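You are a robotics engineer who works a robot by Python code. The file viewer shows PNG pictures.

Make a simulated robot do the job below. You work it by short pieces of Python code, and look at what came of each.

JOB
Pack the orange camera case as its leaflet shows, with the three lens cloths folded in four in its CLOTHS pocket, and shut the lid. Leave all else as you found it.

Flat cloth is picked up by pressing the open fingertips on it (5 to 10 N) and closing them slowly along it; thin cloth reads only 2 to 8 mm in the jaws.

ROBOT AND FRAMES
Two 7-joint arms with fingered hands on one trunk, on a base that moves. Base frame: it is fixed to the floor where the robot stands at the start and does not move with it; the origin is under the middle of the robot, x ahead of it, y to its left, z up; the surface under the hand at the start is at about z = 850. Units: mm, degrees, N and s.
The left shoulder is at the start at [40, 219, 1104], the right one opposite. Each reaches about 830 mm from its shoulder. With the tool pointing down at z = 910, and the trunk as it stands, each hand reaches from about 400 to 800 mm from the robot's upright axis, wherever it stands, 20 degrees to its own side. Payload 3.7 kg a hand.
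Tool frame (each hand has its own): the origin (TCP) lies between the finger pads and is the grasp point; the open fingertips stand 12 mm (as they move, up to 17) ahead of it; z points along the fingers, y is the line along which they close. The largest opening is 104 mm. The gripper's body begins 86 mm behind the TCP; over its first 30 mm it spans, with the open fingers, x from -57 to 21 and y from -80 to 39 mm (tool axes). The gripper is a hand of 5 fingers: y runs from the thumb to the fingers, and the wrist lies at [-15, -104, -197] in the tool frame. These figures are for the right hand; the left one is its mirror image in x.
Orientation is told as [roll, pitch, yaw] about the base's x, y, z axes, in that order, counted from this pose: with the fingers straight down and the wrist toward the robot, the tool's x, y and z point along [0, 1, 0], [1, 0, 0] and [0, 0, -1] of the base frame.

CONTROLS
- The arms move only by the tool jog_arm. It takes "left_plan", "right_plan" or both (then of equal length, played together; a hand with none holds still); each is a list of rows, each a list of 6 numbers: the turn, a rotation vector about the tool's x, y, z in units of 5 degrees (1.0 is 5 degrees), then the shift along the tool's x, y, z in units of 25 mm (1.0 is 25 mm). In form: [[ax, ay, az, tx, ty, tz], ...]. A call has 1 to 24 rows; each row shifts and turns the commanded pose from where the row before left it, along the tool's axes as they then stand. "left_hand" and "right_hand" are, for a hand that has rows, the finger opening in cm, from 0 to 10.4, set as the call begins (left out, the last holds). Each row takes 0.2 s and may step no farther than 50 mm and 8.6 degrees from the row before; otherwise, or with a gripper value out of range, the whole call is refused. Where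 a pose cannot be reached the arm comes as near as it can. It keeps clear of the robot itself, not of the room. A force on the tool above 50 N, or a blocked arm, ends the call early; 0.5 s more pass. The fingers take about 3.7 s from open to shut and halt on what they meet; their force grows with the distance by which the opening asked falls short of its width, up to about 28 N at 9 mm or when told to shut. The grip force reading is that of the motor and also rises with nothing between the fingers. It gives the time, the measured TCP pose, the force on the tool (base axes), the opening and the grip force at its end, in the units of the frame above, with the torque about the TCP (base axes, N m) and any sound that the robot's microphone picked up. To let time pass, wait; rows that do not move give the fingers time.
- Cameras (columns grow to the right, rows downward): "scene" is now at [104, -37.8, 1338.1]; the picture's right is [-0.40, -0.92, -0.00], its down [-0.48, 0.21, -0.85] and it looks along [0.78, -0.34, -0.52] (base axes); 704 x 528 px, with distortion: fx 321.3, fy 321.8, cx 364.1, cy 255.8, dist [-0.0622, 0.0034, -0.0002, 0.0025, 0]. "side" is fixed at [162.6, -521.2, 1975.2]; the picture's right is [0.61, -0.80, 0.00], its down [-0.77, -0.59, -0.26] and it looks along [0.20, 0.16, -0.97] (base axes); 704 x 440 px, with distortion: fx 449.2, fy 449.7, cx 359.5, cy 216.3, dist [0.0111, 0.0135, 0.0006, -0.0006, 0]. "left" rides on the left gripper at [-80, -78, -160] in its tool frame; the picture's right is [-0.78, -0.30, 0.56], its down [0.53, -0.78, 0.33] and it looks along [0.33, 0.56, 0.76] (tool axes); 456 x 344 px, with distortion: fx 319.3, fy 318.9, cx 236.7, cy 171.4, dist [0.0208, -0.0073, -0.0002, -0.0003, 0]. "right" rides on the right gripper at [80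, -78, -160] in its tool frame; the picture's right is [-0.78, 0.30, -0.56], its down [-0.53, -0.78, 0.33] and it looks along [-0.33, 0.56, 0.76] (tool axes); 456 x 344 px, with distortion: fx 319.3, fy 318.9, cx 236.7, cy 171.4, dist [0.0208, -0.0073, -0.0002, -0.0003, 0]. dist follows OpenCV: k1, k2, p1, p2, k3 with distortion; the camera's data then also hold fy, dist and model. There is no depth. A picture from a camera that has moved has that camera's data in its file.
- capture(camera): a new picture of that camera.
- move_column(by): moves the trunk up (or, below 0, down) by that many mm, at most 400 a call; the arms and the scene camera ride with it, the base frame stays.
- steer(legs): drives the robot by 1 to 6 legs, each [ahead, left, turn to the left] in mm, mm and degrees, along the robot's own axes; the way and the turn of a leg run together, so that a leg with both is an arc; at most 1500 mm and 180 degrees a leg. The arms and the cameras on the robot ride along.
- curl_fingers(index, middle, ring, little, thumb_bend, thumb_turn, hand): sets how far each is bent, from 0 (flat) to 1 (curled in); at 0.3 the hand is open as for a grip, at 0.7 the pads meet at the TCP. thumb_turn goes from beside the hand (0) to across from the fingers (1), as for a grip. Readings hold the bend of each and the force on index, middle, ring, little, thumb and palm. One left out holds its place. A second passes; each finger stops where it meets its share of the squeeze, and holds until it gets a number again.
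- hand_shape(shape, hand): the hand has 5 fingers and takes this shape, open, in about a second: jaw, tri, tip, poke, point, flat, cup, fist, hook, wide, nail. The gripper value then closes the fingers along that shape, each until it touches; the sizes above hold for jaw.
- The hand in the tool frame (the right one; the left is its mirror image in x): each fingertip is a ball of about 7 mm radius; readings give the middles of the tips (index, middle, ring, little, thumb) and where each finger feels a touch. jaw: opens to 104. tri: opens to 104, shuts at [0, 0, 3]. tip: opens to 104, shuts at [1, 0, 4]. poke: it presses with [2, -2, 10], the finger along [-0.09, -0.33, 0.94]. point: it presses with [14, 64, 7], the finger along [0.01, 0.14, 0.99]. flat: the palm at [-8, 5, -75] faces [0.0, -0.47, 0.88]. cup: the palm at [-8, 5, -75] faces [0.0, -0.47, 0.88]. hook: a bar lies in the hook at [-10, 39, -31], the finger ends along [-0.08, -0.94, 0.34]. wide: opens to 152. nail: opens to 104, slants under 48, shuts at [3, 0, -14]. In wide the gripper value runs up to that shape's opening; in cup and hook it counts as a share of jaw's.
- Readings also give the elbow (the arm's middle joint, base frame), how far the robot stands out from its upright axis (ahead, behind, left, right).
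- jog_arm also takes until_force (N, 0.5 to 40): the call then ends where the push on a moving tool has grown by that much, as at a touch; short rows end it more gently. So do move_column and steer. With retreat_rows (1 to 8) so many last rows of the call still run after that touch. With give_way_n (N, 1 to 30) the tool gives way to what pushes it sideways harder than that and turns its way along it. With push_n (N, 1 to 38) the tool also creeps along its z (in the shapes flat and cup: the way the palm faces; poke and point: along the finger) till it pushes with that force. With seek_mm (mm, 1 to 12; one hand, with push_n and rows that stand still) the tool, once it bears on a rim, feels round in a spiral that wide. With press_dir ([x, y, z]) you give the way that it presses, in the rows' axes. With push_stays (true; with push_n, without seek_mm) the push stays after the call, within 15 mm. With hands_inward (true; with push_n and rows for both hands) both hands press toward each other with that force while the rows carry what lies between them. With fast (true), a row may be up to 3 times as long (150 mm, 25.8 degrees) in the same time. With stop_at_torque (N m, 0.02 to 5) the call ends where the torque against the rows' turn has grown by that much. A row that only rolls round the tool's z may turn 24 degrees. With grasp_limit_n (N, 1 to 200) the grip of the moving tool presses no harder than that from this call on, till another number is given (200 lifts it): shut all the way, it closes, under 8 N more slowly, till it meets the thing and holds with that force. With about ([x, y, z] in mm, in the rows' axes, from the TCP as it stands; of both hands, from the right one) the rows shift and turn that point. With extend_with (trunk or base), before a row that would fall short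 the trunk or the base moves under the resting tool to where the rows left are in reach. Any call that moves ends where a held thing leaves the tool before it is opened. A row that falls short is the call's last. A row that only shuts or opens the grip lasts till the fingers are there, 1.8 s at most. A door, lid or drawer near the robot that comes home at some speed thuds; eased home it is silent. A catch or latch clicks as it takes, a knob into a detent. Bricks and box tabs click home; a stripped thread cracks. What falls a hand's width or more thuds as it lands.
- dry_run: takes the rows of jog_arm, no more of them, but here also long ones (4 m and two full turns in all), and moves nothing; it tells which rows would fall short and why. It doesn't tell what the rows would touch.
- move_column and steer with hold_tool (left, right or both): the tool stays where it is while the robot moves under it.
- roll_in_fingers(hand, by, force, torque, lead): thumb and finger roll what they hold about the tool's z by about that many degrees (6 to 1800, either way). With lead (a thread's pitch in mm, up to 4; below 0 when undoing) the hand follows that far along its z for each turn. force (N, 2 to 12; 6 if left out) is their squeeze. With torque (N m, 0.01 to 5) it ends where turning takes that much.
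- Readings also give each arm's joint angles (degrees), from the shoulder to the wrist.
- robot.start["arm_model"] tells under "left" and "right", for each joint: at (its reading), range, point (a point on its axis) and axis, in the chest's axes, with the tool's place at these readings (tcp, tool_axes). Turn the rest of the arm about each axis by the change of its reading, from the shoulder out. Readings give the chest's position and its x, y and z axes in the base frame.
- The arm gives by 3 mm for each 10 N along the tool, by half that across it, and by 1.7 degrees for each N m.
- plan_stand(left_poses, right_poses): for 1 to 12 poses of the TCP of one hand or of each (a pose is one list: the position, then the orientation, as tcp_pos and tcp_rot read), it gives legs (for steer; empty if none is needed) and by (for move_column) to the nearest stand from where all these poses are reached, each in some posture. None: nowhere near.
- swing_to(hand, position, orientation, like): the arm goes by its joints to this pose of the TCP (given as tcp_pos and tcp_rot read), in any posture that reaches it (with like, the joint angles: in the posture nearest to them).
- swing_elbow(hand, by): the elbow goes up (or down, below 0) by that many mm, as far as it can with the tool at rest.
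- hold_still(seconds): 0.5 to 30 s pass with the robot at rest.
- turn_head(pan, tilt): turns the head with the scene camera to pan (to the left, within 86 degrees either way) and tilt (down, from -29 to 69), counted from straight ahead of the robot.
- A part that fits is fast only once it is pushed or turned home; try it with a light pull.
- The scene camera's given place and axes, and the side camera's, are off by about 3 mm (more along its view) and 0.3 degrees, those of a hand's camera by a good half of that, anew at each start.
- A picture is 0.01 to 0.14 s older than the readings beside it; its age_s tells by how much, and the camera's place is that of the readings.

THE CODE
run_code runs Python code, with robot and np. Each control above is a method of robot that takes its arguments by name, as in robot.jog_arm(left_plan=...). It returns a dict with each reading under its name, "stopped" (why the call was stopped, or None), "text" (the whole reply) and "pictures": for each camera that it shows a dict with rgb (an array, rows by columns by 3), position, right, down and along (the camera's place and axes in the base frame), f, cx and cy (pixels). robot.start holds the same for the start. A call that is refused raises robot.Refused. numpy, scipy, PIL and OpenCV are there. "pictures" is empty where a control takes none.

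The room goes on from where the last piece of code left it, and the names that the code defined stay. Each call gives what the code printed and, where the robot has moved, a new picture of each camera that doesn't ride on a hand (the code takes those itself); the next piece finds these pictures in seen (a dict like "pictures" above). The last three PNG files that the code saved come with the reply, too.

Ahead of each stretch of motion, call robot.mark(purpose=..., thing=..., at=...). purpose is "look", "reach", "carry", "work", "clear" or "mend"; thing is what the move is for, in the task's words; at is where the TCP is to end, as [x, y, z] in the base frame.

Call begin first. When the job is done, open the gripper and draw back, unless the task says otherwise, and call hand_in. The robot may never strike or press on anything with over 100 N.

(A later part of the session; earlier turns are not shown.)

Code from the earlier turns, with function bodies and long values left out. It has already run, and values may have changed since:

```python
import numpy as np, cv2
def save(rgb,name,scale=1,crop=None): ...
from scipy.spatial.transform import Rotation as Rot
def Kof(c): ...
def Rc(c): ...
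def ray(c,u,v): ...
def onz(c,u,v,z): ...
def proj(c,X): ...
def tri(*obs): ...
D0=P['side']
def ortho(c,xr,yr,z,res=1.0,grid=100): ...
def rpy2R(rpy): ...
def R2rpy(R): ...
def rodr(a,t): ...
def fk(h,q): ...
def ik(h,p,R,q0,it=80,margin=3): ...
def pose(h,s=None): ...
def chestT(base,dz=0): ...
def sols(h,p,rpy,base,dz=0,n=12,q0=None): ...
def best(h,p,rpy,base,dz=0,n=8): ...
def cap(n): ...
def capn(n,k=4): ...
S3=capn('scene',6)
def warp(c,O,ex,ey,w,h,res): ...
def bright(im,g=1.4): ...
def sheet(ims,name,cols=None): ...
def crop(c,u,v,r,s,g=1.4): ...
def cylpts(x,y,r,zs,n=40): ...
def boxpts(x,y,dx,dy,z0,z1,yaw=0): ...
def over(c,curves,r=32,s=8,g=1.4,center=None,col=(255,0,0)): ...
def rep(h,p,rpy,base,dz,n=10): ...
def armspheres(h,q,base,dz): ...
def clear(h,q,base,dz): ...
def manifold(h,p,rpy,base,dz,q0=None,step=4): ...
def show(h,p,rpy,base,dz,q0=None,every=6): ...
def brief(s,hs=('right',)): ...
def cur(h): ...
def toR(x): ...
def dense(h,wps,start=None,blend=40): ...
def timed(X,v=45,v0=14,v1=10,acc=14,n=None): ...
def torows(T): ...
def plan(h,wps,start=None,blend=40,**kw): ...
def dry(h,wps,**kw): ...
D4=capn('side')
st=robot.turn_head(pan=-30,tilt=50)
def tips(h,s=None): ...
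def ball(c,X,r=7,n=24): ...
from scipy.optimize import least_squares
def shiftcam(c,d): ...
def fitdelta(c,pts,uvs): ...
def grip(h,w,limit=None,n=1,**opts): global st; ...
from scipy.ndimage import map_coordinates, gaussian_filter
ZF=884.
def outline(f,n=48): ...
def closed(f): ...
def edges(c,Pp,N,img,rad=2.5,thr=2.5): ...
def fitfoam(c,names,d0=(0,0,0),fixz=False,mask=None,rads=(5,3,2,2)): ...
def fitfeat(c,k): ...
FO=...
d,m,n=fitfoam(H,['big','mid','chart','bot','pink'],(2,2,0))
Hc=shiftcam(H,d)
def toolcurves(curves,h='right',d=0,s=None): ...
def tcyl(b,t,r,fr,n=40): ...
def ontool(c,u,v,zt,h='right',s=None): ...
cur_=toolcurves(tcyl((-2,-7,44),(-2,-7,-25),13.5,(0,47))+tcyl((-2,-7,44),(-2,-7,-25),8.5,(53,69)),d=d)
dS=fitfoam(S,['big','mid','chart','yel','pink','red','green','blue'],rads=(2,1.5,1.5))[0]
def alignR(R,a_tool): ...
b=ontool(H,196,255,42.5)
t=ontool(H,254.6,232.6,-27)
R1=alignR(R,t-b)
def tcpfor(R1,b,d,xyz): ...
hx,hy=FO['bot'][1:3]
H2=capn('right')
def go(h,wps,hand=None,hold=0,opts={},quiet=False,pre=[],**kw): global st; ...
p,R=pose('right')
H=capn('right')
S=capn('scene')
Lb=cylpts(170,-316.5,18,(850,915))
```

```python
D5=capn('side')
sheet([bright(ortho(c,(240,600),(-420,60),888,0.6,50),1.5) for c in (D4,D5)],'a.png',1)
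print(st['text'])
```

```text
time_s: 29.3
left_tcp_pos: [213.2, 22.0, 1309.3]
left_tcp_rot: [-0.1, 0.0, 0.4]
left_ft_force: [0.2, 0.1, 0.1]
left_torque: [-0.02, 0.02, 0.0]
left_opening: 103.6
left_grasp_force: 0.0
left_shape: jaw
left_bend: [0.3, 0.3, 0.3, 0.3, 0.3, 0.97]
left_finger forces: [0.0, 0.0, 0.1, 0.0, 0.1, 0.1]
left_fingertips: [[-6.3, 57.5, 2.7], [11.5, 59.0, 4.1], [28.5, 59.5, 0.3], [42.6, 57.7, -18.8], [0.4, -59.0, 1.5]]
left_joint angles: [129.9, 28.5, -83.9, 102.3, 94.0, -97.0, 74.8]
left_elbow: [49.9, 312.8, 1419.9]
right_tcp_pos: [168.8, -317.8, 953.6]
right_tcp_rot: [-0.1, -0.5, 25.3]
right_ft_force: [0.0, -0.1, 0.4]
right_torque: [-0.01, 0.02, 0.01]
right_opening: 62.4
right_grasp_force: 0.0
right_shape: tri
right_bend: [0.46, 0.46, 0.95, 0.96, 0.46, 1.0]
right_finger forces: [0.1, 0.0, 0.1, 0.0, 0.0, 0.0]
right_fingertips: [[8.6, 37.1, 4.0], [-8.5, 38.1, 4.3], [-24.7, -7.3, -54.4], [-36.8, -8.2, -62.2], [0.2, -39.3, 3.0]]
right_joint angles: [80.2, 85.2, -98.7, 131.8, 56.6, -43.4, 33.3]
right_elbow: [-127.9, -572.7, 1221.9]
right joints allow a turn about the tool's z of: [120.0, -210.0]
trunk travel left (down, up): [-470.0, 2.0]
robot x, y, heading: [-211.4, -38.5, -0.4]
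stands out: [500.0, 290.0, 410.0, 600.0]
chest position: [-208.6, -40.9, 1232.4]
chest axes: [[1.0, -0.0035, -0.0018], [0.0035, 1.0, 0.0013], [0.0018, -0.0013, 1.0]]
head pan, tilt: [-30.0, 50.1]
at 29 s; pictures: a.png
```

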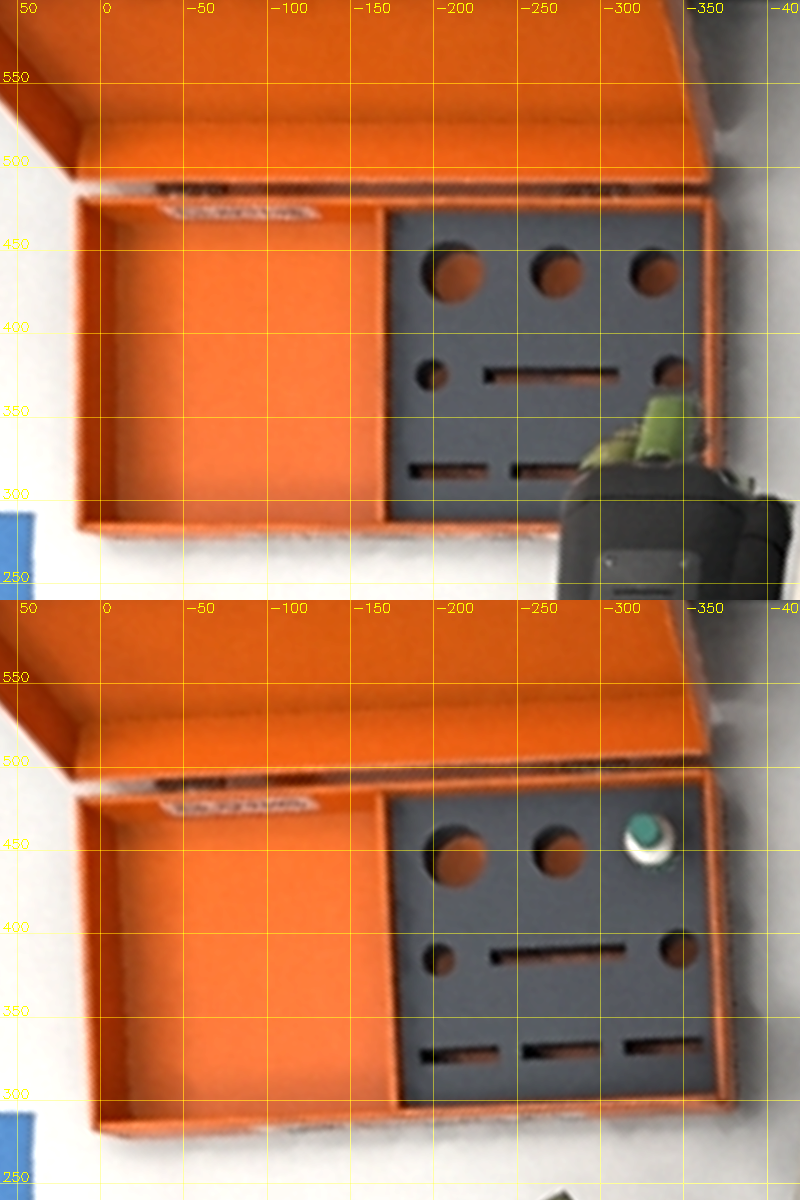

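```python
FO0={k:list(v) for k,v in FO.items()};C0=np.array([374.2,-268.6]);CP=np.array([12,-2.5,2.7])
def casept(Pp,cp=None):
    cp=CP if cp is None else cp;Pp=np.array(Pp,float);c,s=np.cos(np.radians(cp[2])),np.sin(np.radians(cp[2]))
    Q=Pp.copy();x=Pp[...,0]-C0[0];y=Pp[...,1]-C0[1]
    Q[...,0]=C0[0]+cp[0]+c*x-s*y;Q[...,1]=C0[1]+cp[1]+s*x+c*y;return Q
def foamPN(names,cp):
    Pp=np.vstack([outline(FO0[k])[0] for k in names]);N=np.vstack([outline(FO0[k])[1] for k in names])
    return casept(Pp,cp),Rot.from_euler('z',cp[2],degrees=True).apply(N)
def fitcase(c,names,cp0,rads=(2.5,2,1.5,1.5)):
    img=gaussian_filter(c['rgb'][...,2].astype(float),.5);cp=np.array(cp0,float)
    for rad in rads:
        Pp,N=foamPN(names,cp);e,n,ok=edges(c,Pp,N,img,rad)
        o=least_squares(lambda x:((proj(c,foamPN(names,x)[0][ok])-e[ok])*n[ok]).sum(1),cp,loss='cauchy',f_scale=.3);cp=o.x
    return cp,round(np.median(np.abs(o.fun)),2),ok.sum()
def fitfoam(c,names,d0=(0,0,0),fixz=False,mask=None,rads=(5,3,2,2)):
    img=gaussian_filter(c['rgb'][...,2].astype(float),.5);d=np.array(d0,float);Pp,N=foamPN(names,CP)
    for rad in rads:
        e,n,ok=edges(shiftcam(c,d),Pp,N,img,rad)
        if mask is not None: ok&=mask(e)
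        f=lambda x:np.r_[((proj(shiftcam(c,x),Pp[ok])-e[ok])*n[ok]).sum(1),(x[2]-d0[2])*(100 if fixz else .3)]
        o=least_squares(f,d,loss='cauchy',f_scale=.4);d=o.x
    return d,round(np.median(np.abs(o.fun)),2),ok.sum()
def hole(k): return casept([FO0[k][1],FO0[k][2],ZF])
def holes(): return [casept(closed(f)) for f in FO0.values()]
free=[k for k in FO0 if k!='bot']
dD=np.array([-2.9,-.5,6.])
a=fitcase(shiftcam(D5,dD),free,CP);b_=fitcase(shiftcam(S,dS),free,a[0]);print(a,b_)
CP=(a[0]+b_[0])/2;print(CP,hole('big'))
X=onz(H,197.5,240,915);print(X)
R=rpy2R((0,0,25))
robot.mark(purpose='reach',thing='black lens',at=[X[0],X[1],903])
go('right',[(np.r_[X[:2],903]+R@[0,3,0],R)],v=25,v1=8)
grip('right',0,9)
```

```text
(array([12.5, -4.1,  2.6]), np.float64(0.1), np.int64(372)) (array([12.6, -4.2,  2.8]), np.float64(0.1), np.int64(383))
[12.6 -4.1  2.7] [ 446.1 -209.8  884. ]
[ 167.7 -316.7  915. ]
t 30.2 stopped: None base [-211.5, -38.5, -0.4] chest [-208.7, -40.9, 1232.4]
  right [170.9, -315.1, 902.3] [0.1, 0.1, 25.2] F [-0.3, 0.0, 0.4] open 62.4 grip 0.0 
    q [73.2, 80.9, -101.5, 127.4, 45.7, -38.0, 39.9] el [-106.9, -569.1, 1208.9] ff [0.0, 0.1, 0.0, 0.0, 0.0, 0.0]
   ["right joints allow a turn about the tool's z of: [130.0, -10.0]"]
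   err [ 0.5  0.4 -0.7] 3 rows
t 32.3 stopped: None base [-211.5, -38.5, -0.4] chest [-208.7, -40.8, 1232.4]
  right [171.1, -315.2, 902.7] [0.1, 0.1, 25.2] F [-0.5, 0.1, 0.6] open 29.2 grip 6.6 
    q [73.2, 81.0, -101.4, 127.4, 45.7, -38.0, 39.9] el [-106.9, -569.1, 1208.9] ff [3.1, 3.0, 0.1, 0.0, 5.9, 0.0]
   ["right joints allow a turn about the tool's z of: [130.0, -10.0]"]
   tips [[8.9, 19.9, 4.0], [-9.8, 20.2, 4.3], [-25.9, -7.4, -59.5], [-36.1, -8.1, -66.1], [0.4, -24.2, 2.4]]
at 32 s; pictures: scene, side
```

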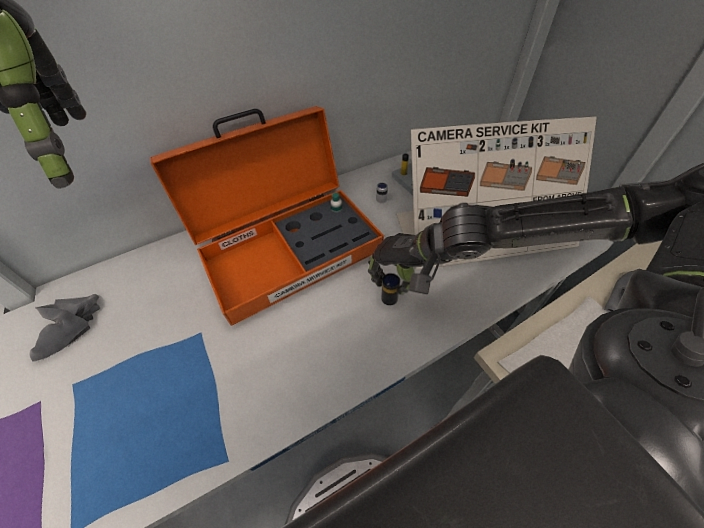

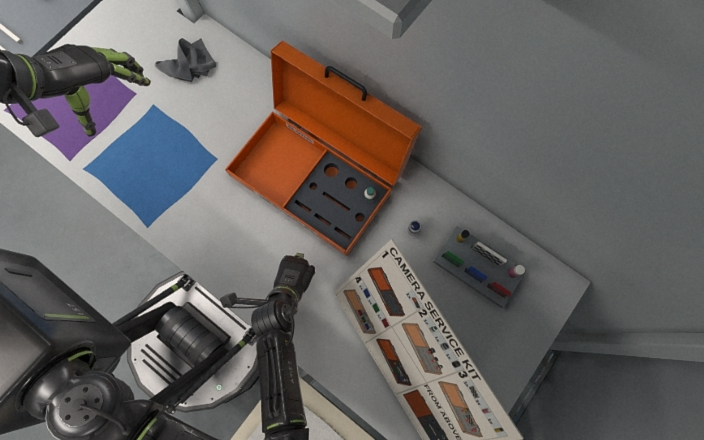

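```python
robot.mark(purpose='carry',thing='black lens',at=[443,-212,908])
go('right',[((173,-313,985),(0,0,24)),((320,-250,1005),(0,0,8)),((443,-212,990),(0,0,0)),((443,-212,960),(0,0,0))])
H=capn('right');S=capn('scene')
d,m,n=fitfoam(H,['big','mid','chart','yel'],(4,2.5,0));print(d,m,n)
dS=fitfoam(S,['mid','chart','yel','pink','red','green','blue'],dS,rads=(2,1.5,1.5))[0];print(dS)
cur_=toolcurves(tcyl((-.5,-1.5,52.5),(-.5,-1.5,-12.5),18,(0,65)),d=d)
sheet([over(shiftcam(H,d),holes()+cur_,70,6,center=hole('big')+[0,0,40]),over(shiftcam(S,dS),holes()+cur_,20,21,center=hole('big')+[0,0,30])],'b.png')
```

```text
t 35.1 stopped: stopped in row 10 (right hand): the held thing left the tool; the commanded pose is now the measured one base [-211.5, -38.5, -0.4] chest [-206.7, -39.7, 1230.8]
  right [433.4, -215.8, 982.6] [-0.1, 0.1, 0.5] F [0.2, 0.1, 0.3] open 0.0 grip 0.6 
    q [87.3, 33.6, -94.9, 77.7, 59.7, -58.3, 53.7] el [103.1, -419.0, 1217.0] ff [0.1, 0.1, 0.0, 0.1, 0.1, 0.1]
   ["right joints allow a turn about the tool's z of: [90.0, -80.0]", 'stopped in row 10 (right hand): the held thing left the tool; the commanded pose is now the measured one']
   err [-9.6 -3.8 22.6] 11 rows
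[4.3 2.8 0.5] 0.22 142
[-0.8 -0.9 -0.9]
at 35 s; pictures: scene, side, b.png
```

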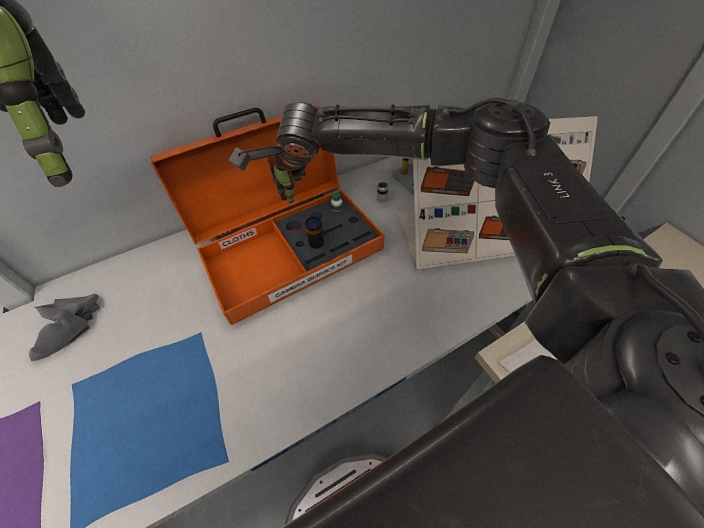

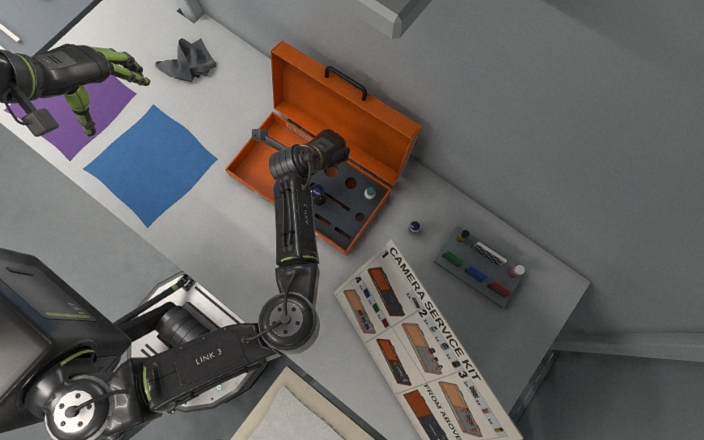

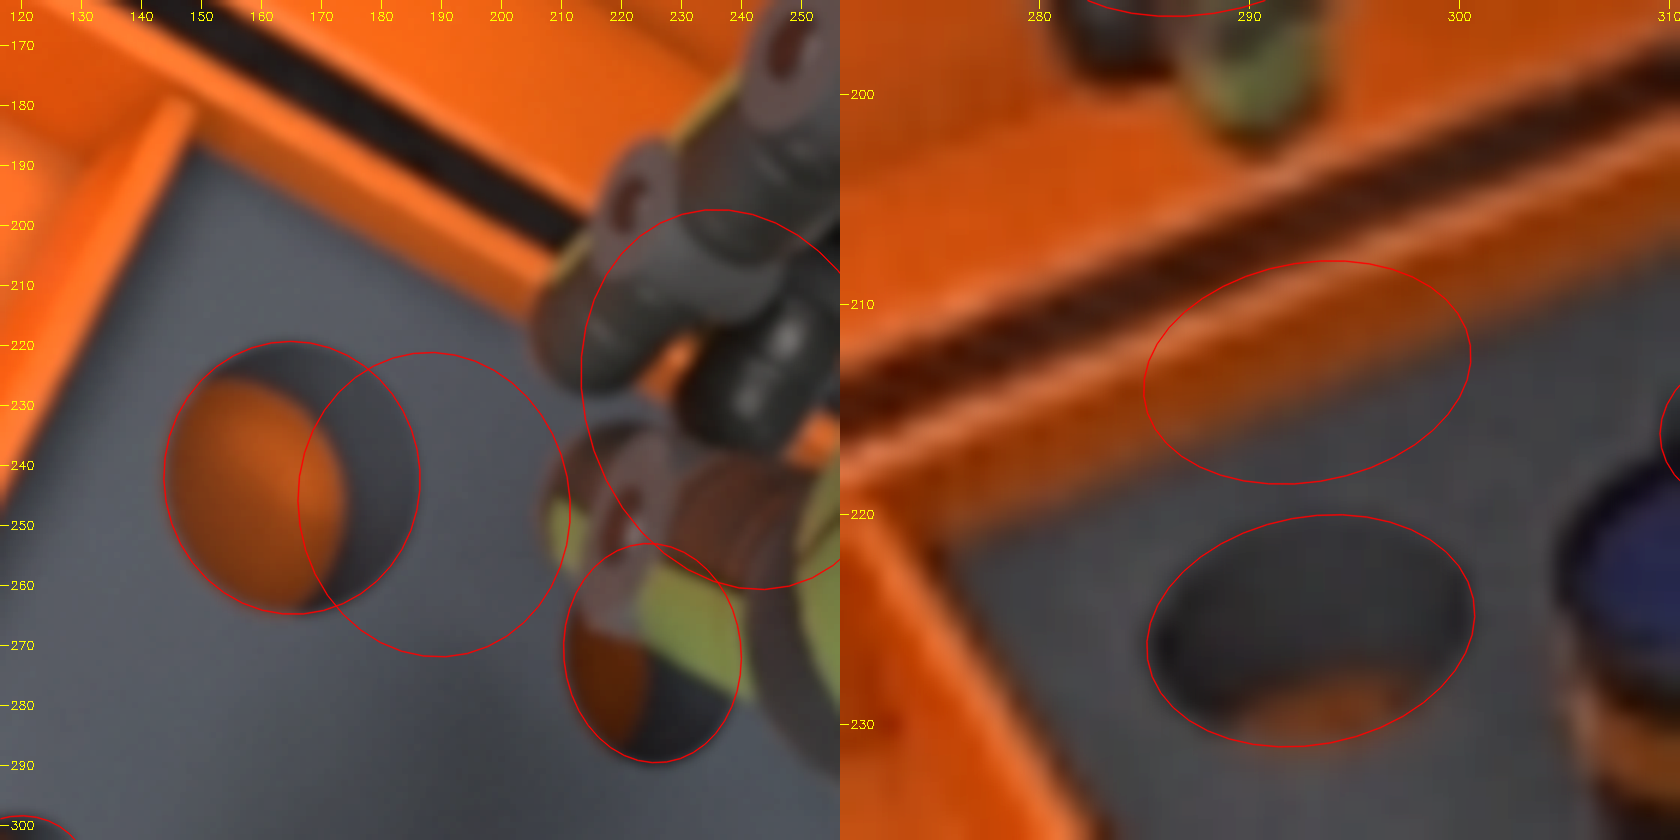

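```python
D=capn('side');Sc=shiftcam(S,dS);Dc=shiftcam(D,dD)
sheet([crop(S,314,232,25,14),crop(D,317,193,25,14)],'a.png');save(H['rgb'],'b.png',2)
print(fitcase(Sc,['big','mid','pink','red','green','blue'],CP))
```

```text
(array([12.6, -4.2,  2.8]), np.float64(0.1), np.int64(281))
at 35 s; pictures: a.png, b.png
```

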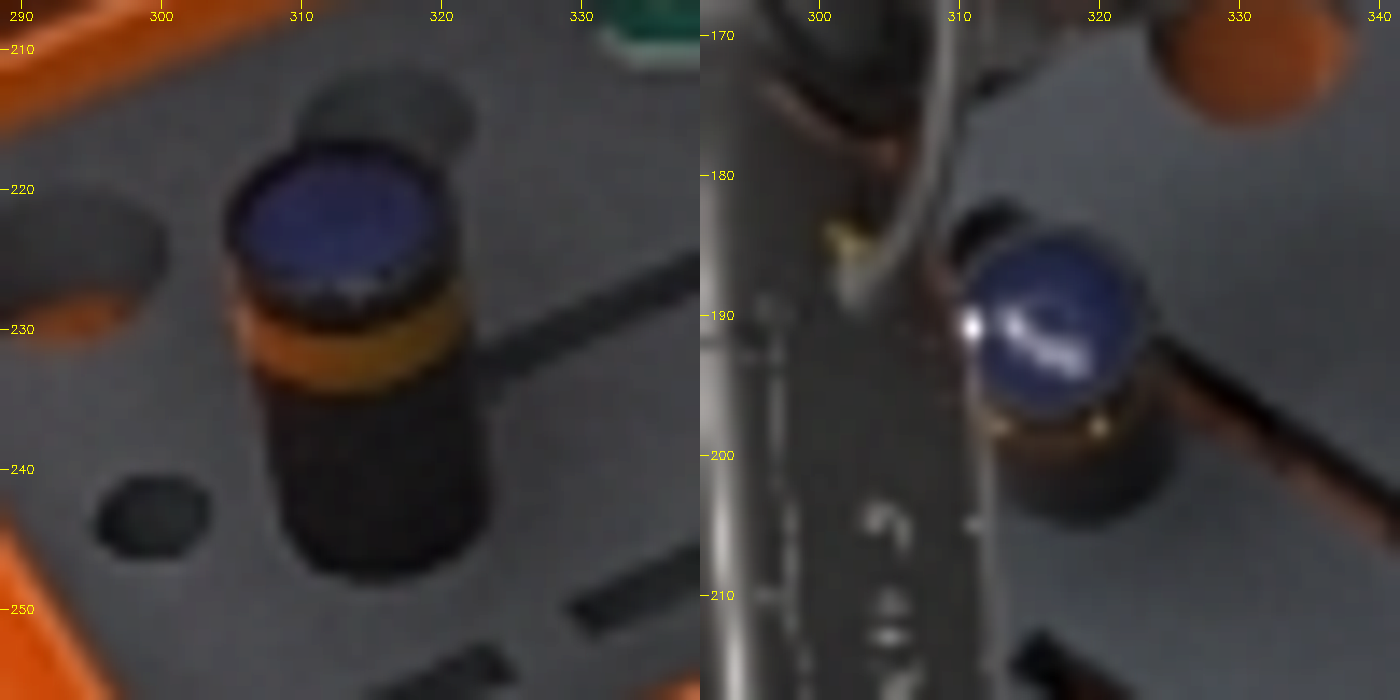

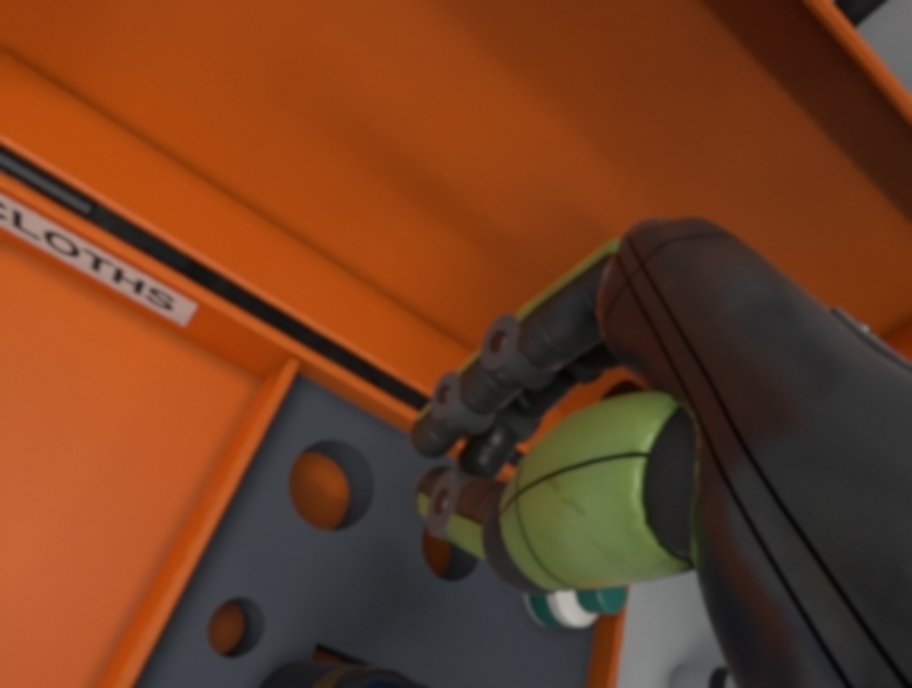

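```python
X,e=tri((Sc,312.7,223),(Dc,316.3,190.3));print(X,e,onz(Sc,312.7,223,949),onz(Sc,315.8,242,884))
X=onz(Sc,312.7,223,949)-d
robot.mark(purpose='mend',thing='black lens',at=[X[0],X[1],931])
p,R=pose('right')
go('right',[((p[0]-20,p[1]-6,1005),(0,0,0)),((X[0]+2,X[1],1000),(0,0,0)),((X[0]+2,X[1],980),(0,0,0))],hand=6.0,v=14,blend=15)
H=capn('right')
sheet([over(H,cylpts(X[0],X[1],18,(884,949)),70,7)],'a.png');print(X)
```

```text
[ 365.8 -234.1  948.4] [0.7, 0.7] [ 364.7 -234.4  949. ] [ 368.3 -235.4  884. ]
t 37.1 stopped: None base [-211.5, -38.5, -0.4] chest [-207.3, -40.3, 1230.1]
  right [362.3, -237.8, 979.7] [-0.1, -0.1, -0.1] F [0.2, -0.2, 0.5] open 59.2 grip 0.1 
    q [87.6, 45.4, -96.2, 98.5, 53.9, -62.5, 63.6] el [64.0, -471.1, 1219.1] ff [0.0, 0.1, 0.0, 0.1, 0.0, 0.0]
   ["right joints allow a turn about the tool's z of: [130.0, -120.0]"]
   err [-0.1 -0.6 -0.3] 8 rows
[ 360.4 -237.2  948.5]
at 37 s; pictures: scene, side, a.png
```

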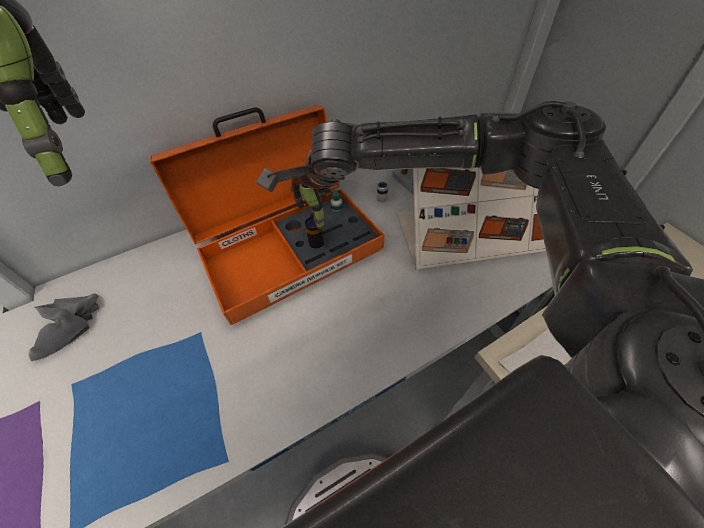

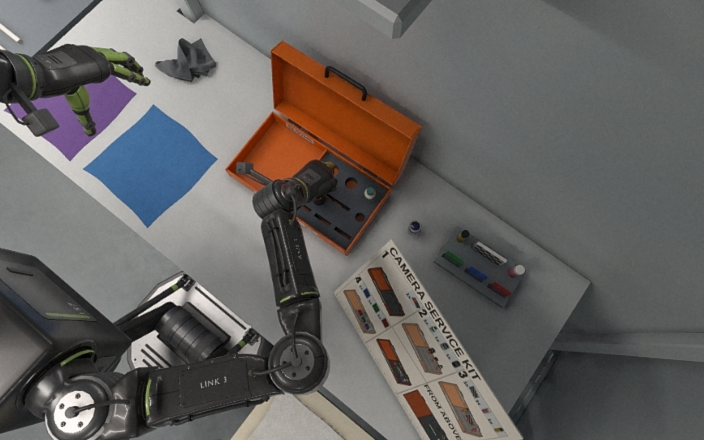

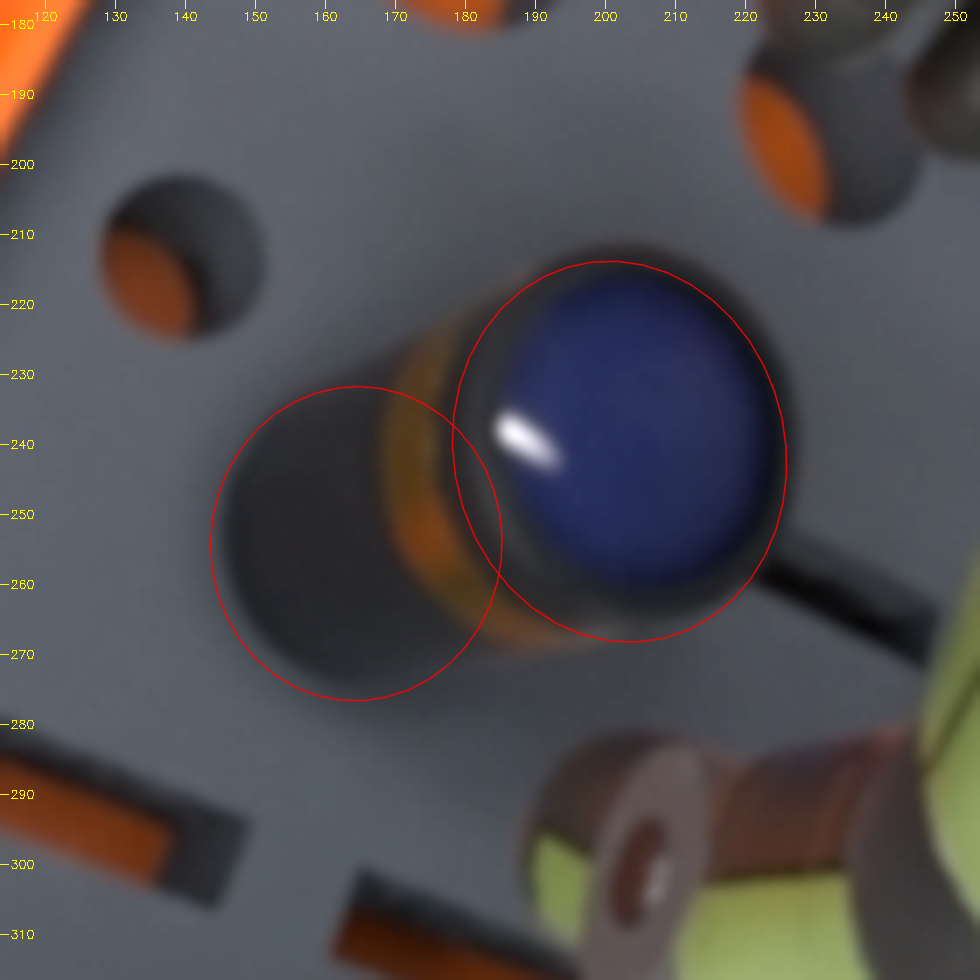

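```python
X=onz(H,204,238.6,948.5);print(X)
go('right',[((X[0]+2,X[1],929),(0,0,0))],v=22,v1=8)
F0=np.array(st['right_ft_force'])
grip('right',0,16)
Ha=capn('right',2);sa=st
robot.mark(purpose='carry',thing='black lens',at=[443,-212,903])
p,R=pose('right')
go('right',[(p+[3,1,26],R),((443,-212,953),(0,0,0))],v=14,v0=8,v1=6,acc=6,blend=15,hold=2)
print(st['right_fingertips'],np.array(st['right_ft_force'])-F0)
H=capn('right');S=capn('scene')
sheet([crop(Ha,210,235,70,6),crop(H,210,235,70,6)],'a.png')
```

```text
[ 361.9 -237.6  948.5]
t 38.2 stopped: None base [-211.5, -38.5, -0.4] chest [-207.5, -40.3, 1230.2]
  right [363.6, -236.7, 928.6] [-0.2, 0.0, -0.1] F [0.3, -0.2, 0.1] open 59.2 grip 0.1 
    q [81.5, 44.0, -97.1, 95.7, 47.9, -58.4, 66.2] el [66.9, -465.0, 1192.9] ff [0.0, 0.1, 0.0, 0.0, 0.0, 0.0]
   ["right joints allow a turn about the tool's z of: [130.0, -120.0]"]
   err [-0.3  0.9 -0.4] 3 rows
t 40.1 stopped: None base [-211.5, -38.5, -0.4] chest [-207.4, -40.3, 1230.2]
  right [363.8, -236.8, 928.9] [-0.2, -0.1, -0.1] F [-0.1, 0.3, 0.2] open 28.0 grip 16.0 
    q [81.6, 44.0, -97.1, 95.7, 48.0, -58.4, 66.1] el [66.9, -465.0, 1192.9] ff [8.0, 7.0, 0.1, 0.0, 15.5, 0.0]
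   ["right joints allow a turn about the tool's z of: [130.0, -120.0]"]
   tips [[7.8, 20.1, 3.4], [-10.1, 20.8, 3.5], [-24.3, -6.5, -60.2], [-36.0, -7.0, -66.2], [0.7, -22.2, 2.6]]
t 42.4 stopped: None base [-211.5, -38.5, -0.4] chest [-206.9, -40.1, 1230.2]
  right [443.3, -211.6, 953.5] [0.3, -0.1, 0.0] F [-0.3, 0.0, -1.5] open 28.0 grip 15.6 
    q [83.9, 31.2, -94.6, 73.3, 57.7, -55.4, 53.8] el [108.0, -407.0, 1199.1] ff [7.3, 7.4, 0.0, 0.0, 15.1, 0.1]
   ["right joints allow a turn about the tool's z of: [80.0, -70.0]"]
   err [0.3 0.4 0.5] 10 rows
[[9.5, 20.3, 3.6], [-10.1, 20.8, 3.5], [-26.0, -5.9, -65.1], [-37.0, -5.4, -70.9], [0.0, -23.3, 3.3]] [-0.6  0.2 -1.6]
at 42 s; pictures: scene, side, a.png
```

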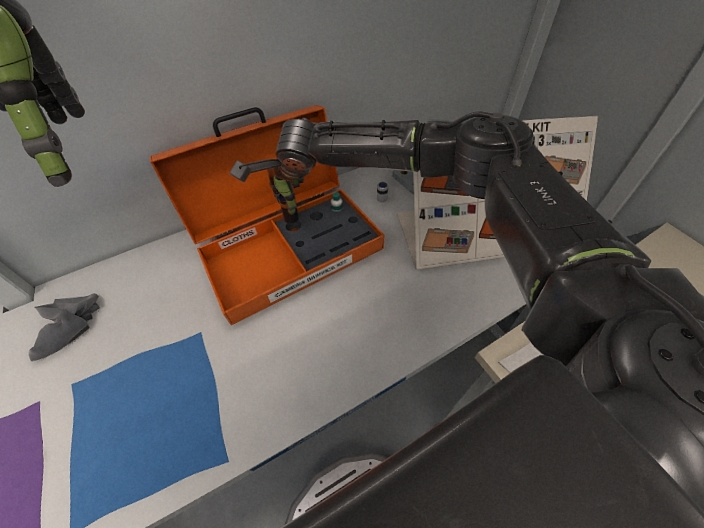

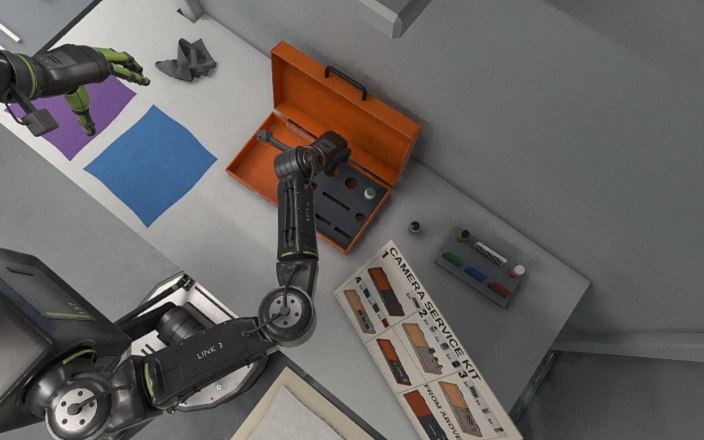

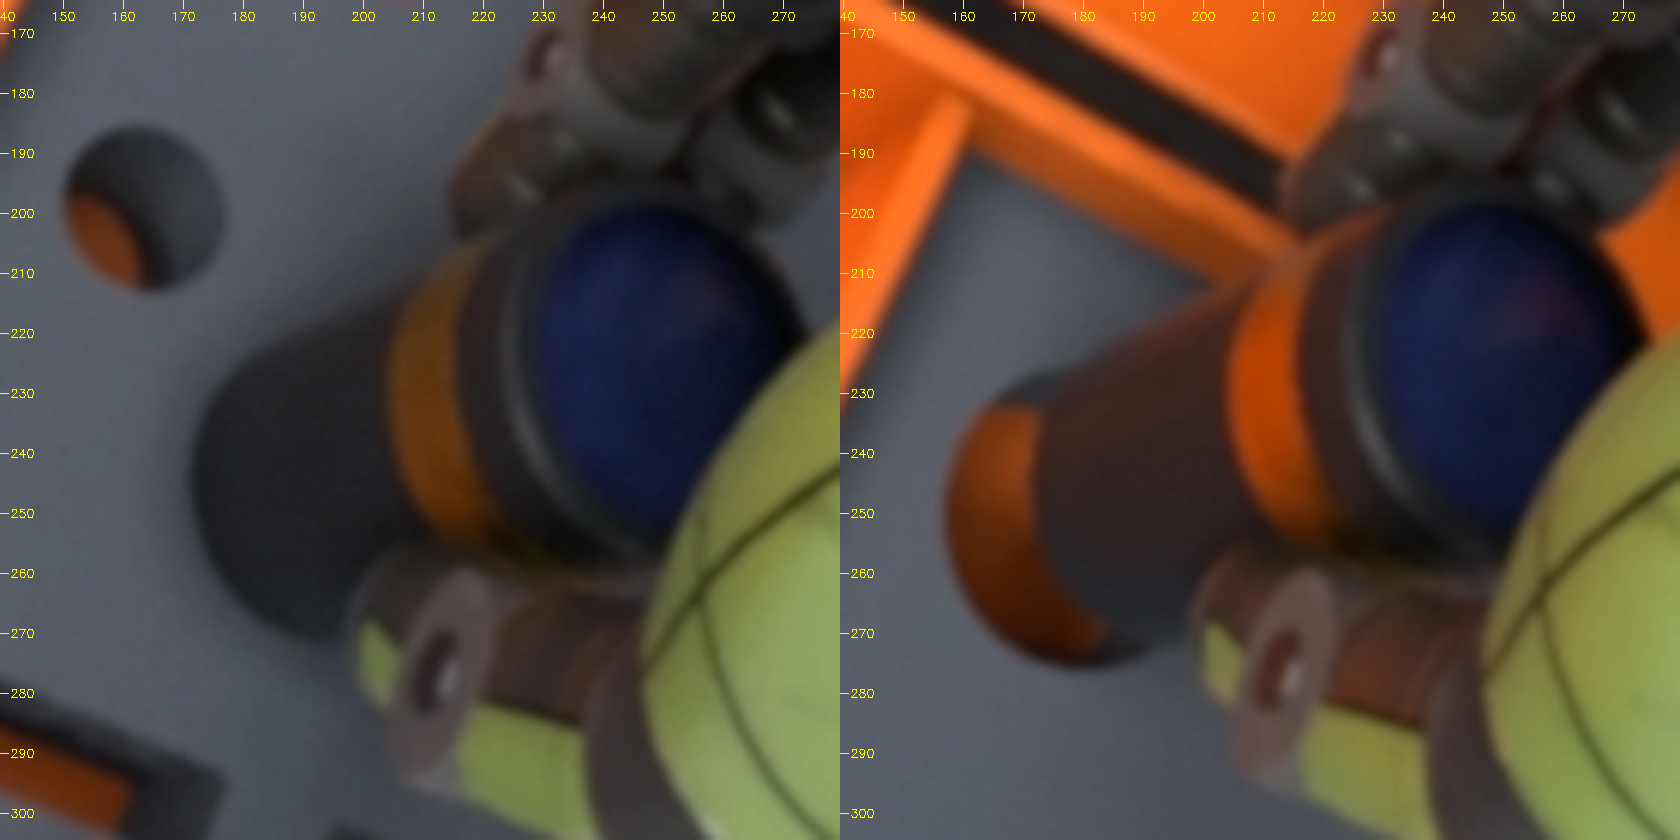

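```python
d,m,n=fitfoam(H,['big','mid','chart','yel'],(4,2.5,0),rads=(3,2,2));print(d,m,n)
def fitcyl(c,uvs,zt,r,s=None,h='right'):
    Q=np.array([ontool(c,u,v,zt,h,s)[:2] for u,v in uvs])
    o=least_squares(lambda x:np.linalg.norm(Q-x,axis=1)-r,Q.mean(0)+[-r/2,0]);return np.r_[o.x,zt],o.fun
b,e=fitcyl(Ha,[(171.2,245),(175,230),(174.5,258),(181,267),(190,271.3),(181,223.5)],45.3,18,sa);print(b,e)
t=ontool(H,249.5,226,-19.5);print(t)
p,R=pose('right');print('foot',p+R@b+d,hole('big'))
cur_=toolcurves(tcyl(b,t,18,(0,64.5)),d=d)
sheet([over(shiftcam(H,d),holes()+cur_,70,6,center=hole('big')+[0,0,40]),over(shiftcam(S,dS),holes()+cur_,20,21,center=hole('big')+[0,0,30])],'b.png')
```

```text
[ 4.6  2.7 -0.9] 0.27 73
[-1.3 -2.2 45.3] [-0.2  0.1 -0.2  0.2  0.1  0.2]
[ -1.6  -1.4 -19.5]
foot [ 445.8 -209.9  907.3] [ 446.1 -209.8  884. ]
at 42 s; pictures: b.png
```

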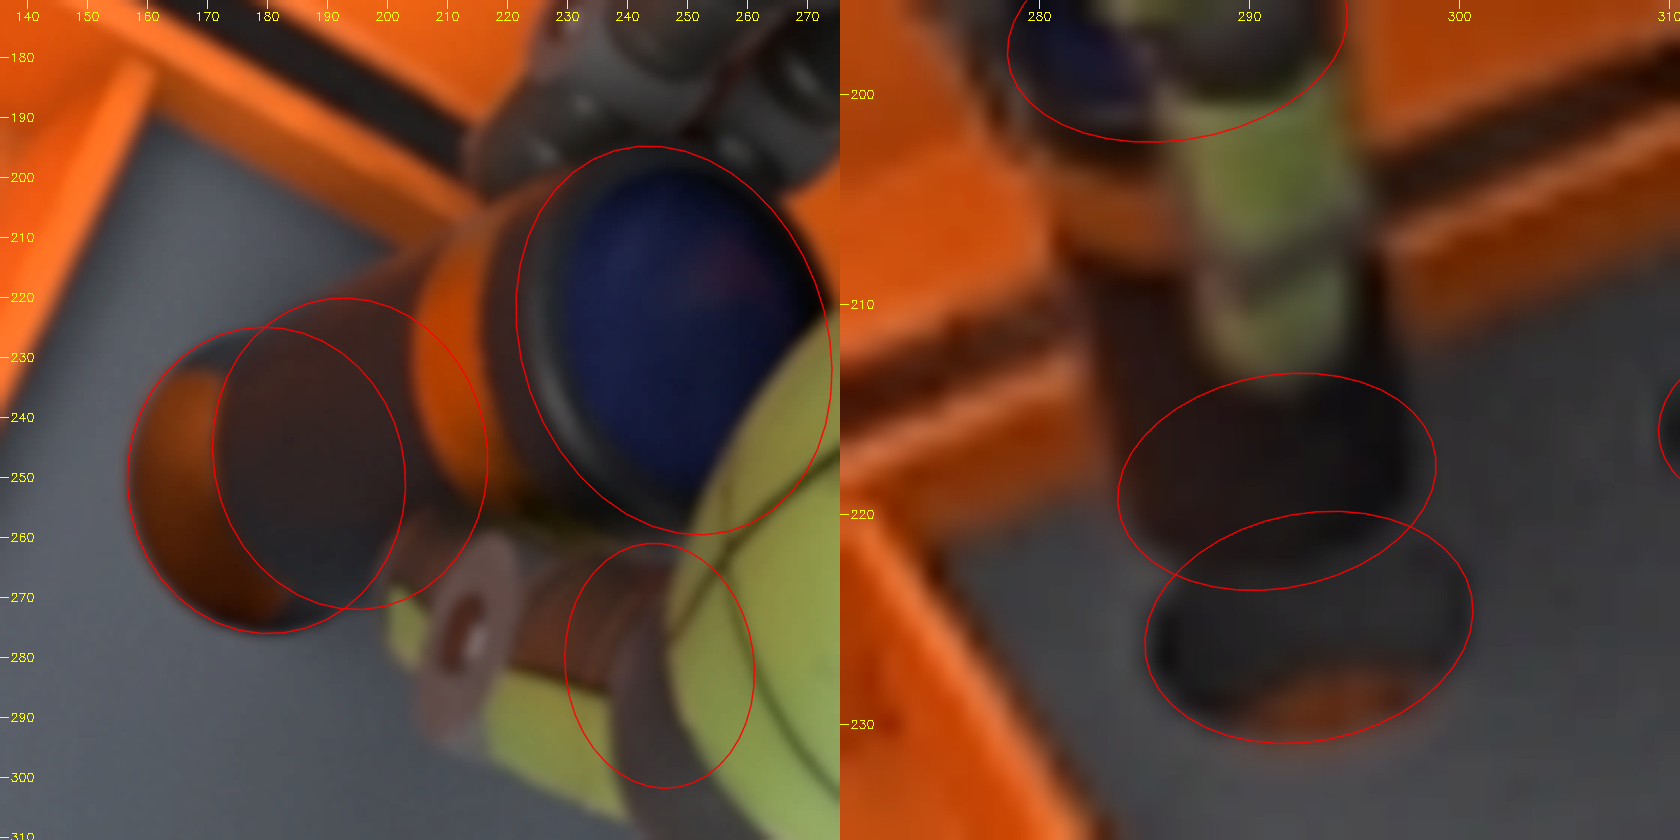

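```python
def insert(b,R1,d,k,zend,v=8,F=4,zmid=892):
    hx,hy=hole(k)[:2]
    return go('right',[(tcpfor(R1,b,d,(hx,hy,zmid)),R1),(tcpfor(R1,b,d,(hx,hy,zend)),R1)],blend=4,v=v,v0=v,v1=5,opts=dict(until_force=F))
insert(b,R,d,'big',855.5)
H2=capn('right',2);save(H2['rgb'],'b.png',2)
```

```text
t 45.0 stopped: None base [-211.5, -38.5, -0.4] chest [-206.8, -40.1, 1230.4]
  right [442.7, -211.9, 901.6] [0.2, -0.1, 0.0] F [0.0, -0.2, -1.0] open 27.2 grip 16.0 
    q [79.3, 29.5, -96.8, 69.8, 54.1, -50.1, 56.2] el [108.0, -399.0, 1175.9] ff [7.9, 8.5, 0.0, 0.0, 15.0, 0.0]
   ["right joints allow a turn about the tool's z of: [70.0, -70.0]"]
   err [-0.9 -0.5 -0.1] 7 rows
at 45 s; pictures: scene, side, b.png
```

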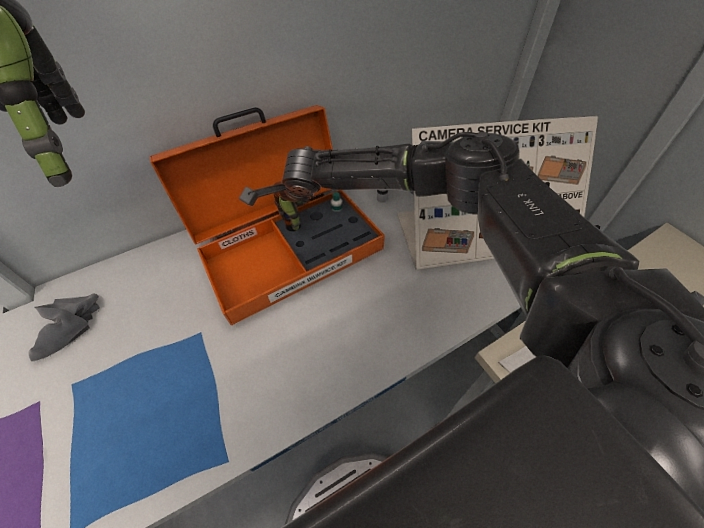

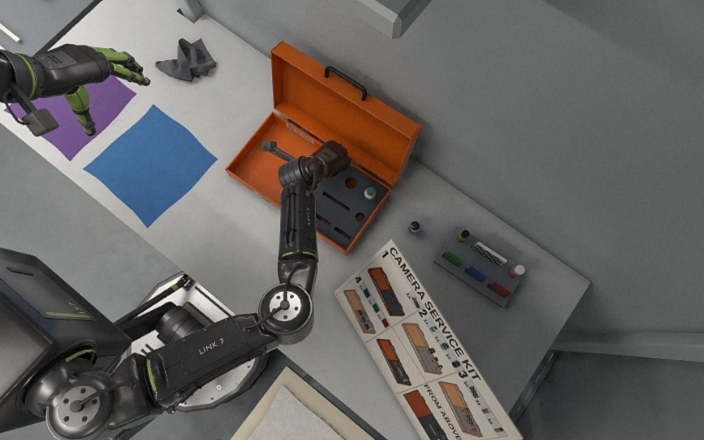

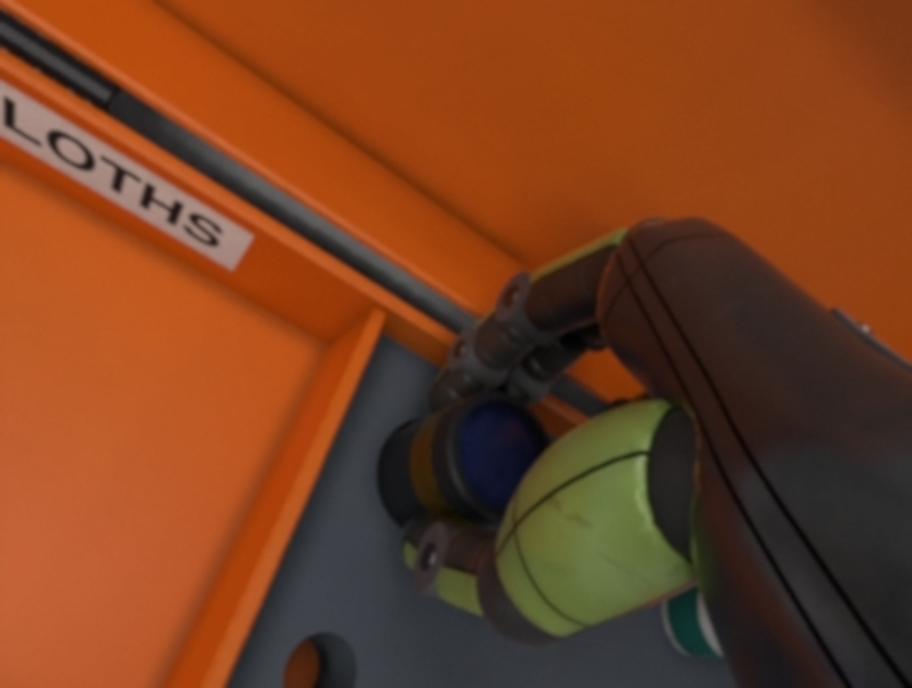

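```python
robot.mark(purpose='clear',thing='black lens',at=[425,-225,1000])
grip('right',4.0)
p,R=pose('right')
go('right',[(p+[0,0,45],R),((415,-230,1010),(0,0,-10))],v=30,blend=20)
S=capn('scene');D=capn('side')
def armframes(h,s=None,q=None,base=None,dz=128):
    if q is None:
        s=s or st;q=s[h+'_joint angles'];cp=np.array(s['chest position']);cR=np.array(s['chest axes']).T
    else: cp,cR=chestT(base,dz)
    p,R,pts,axs=fk(h,q);return cR@p+cp,cR@R,pts@cR.T+cp,axs@cR.T
def armwire(h,s=None,a=33,b=30):
    p,R,pts,axs=armframes(h,s);w=pts[5];f=axs[4]*np.sign(axs[4]@(w-pts[4]));u=axs[5];v=np.cross(f,u)
    cur_=[np.array([w-f*50+sa*a*u+sb*b*v,w-f*200+sa*a*u+sb*b*v]) for sa in (1,-1) for sb in (1,-1)]
    th=np.linspace(0,2*np.pi,25)[:,None]
    cur_+=[w+sa*36*u+36*(np.cos(th)*f+np.sin(th)*v) for sa in (1,-1)]
    e=axs[3];v2=np.cross(f,e);cur_+=[pts[3]+sa*45*e+50*(np.cos(th)*f+np.sin(th)*v2) for sa in (1,-1)]
    return cur_
sheet([over(S,armwire('right'),140,3),over(D,armwire('right'),140,3),over(S3,armwire('right',dict(robot.start,**{'chest position':[-208.5,-41,1103.8]})),140,3),over(D0,armwire('right',robot.start),140,3)],'a.png',2)
print(fitcase(shiftcam(S,dS),['mid','chart','yel','pink','red','green','blue'],CP))
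```

```text
t 46.8 stopped: None base [-211.5, -38.5, -0.4] chest [-207.0, -39.9, 1230.4]
  right [443.0, -212.1, 902.0] [0.2, -0.1, 0.0] F [0.2, -0.2, 0.2] open 40.8 grip 0.0 
    q [79.4, 29.5, -96.7, 69.6, 54.2, -50.1, 56.0] el [109.1, -398.0, 1176.0] ff [0.0, 0.0, 0.0, 0.0, 0.0, 0.0]
   ["right joints allow a turn about the tool's z of: [70.0, -70.0]"]
   tips [[8.6, 27.8, 3.8], [-9.1, 27.8, 4.1], [-24.9, -7.8, -55.7], [-35.3, -8.9, -61.7], [-0.3, -27.1, 3.0]]
t 48.3 stopped: None base [-211.5, -38.5, -0.4] chest [-207.3, -40.1, 1230.0]
  right [414.9, -230.3, 1010.2] [0.2, 0.2, -10.0] F [0.1, 0.2, 0.2] open 40.8 grip 0.0 
    q [90.4, 36.1, -94.4, 84.2, 57.5, -67.7, 65.8] el [96.1, -430.0, 1231.1] ff [0.0, 0.0, 0.1, 0.0, 0.0, 0.0]
   ["right joints allow a turn about the tool's z of: [90.0, -100.0]"]
   err [-0.1 -0.3  0.2] 5 rows
(array([12.7, -4. ,  2.9]), np.float64(0.1), np.int64(336))
at 48 s; pictures: scene, side, a.png
```

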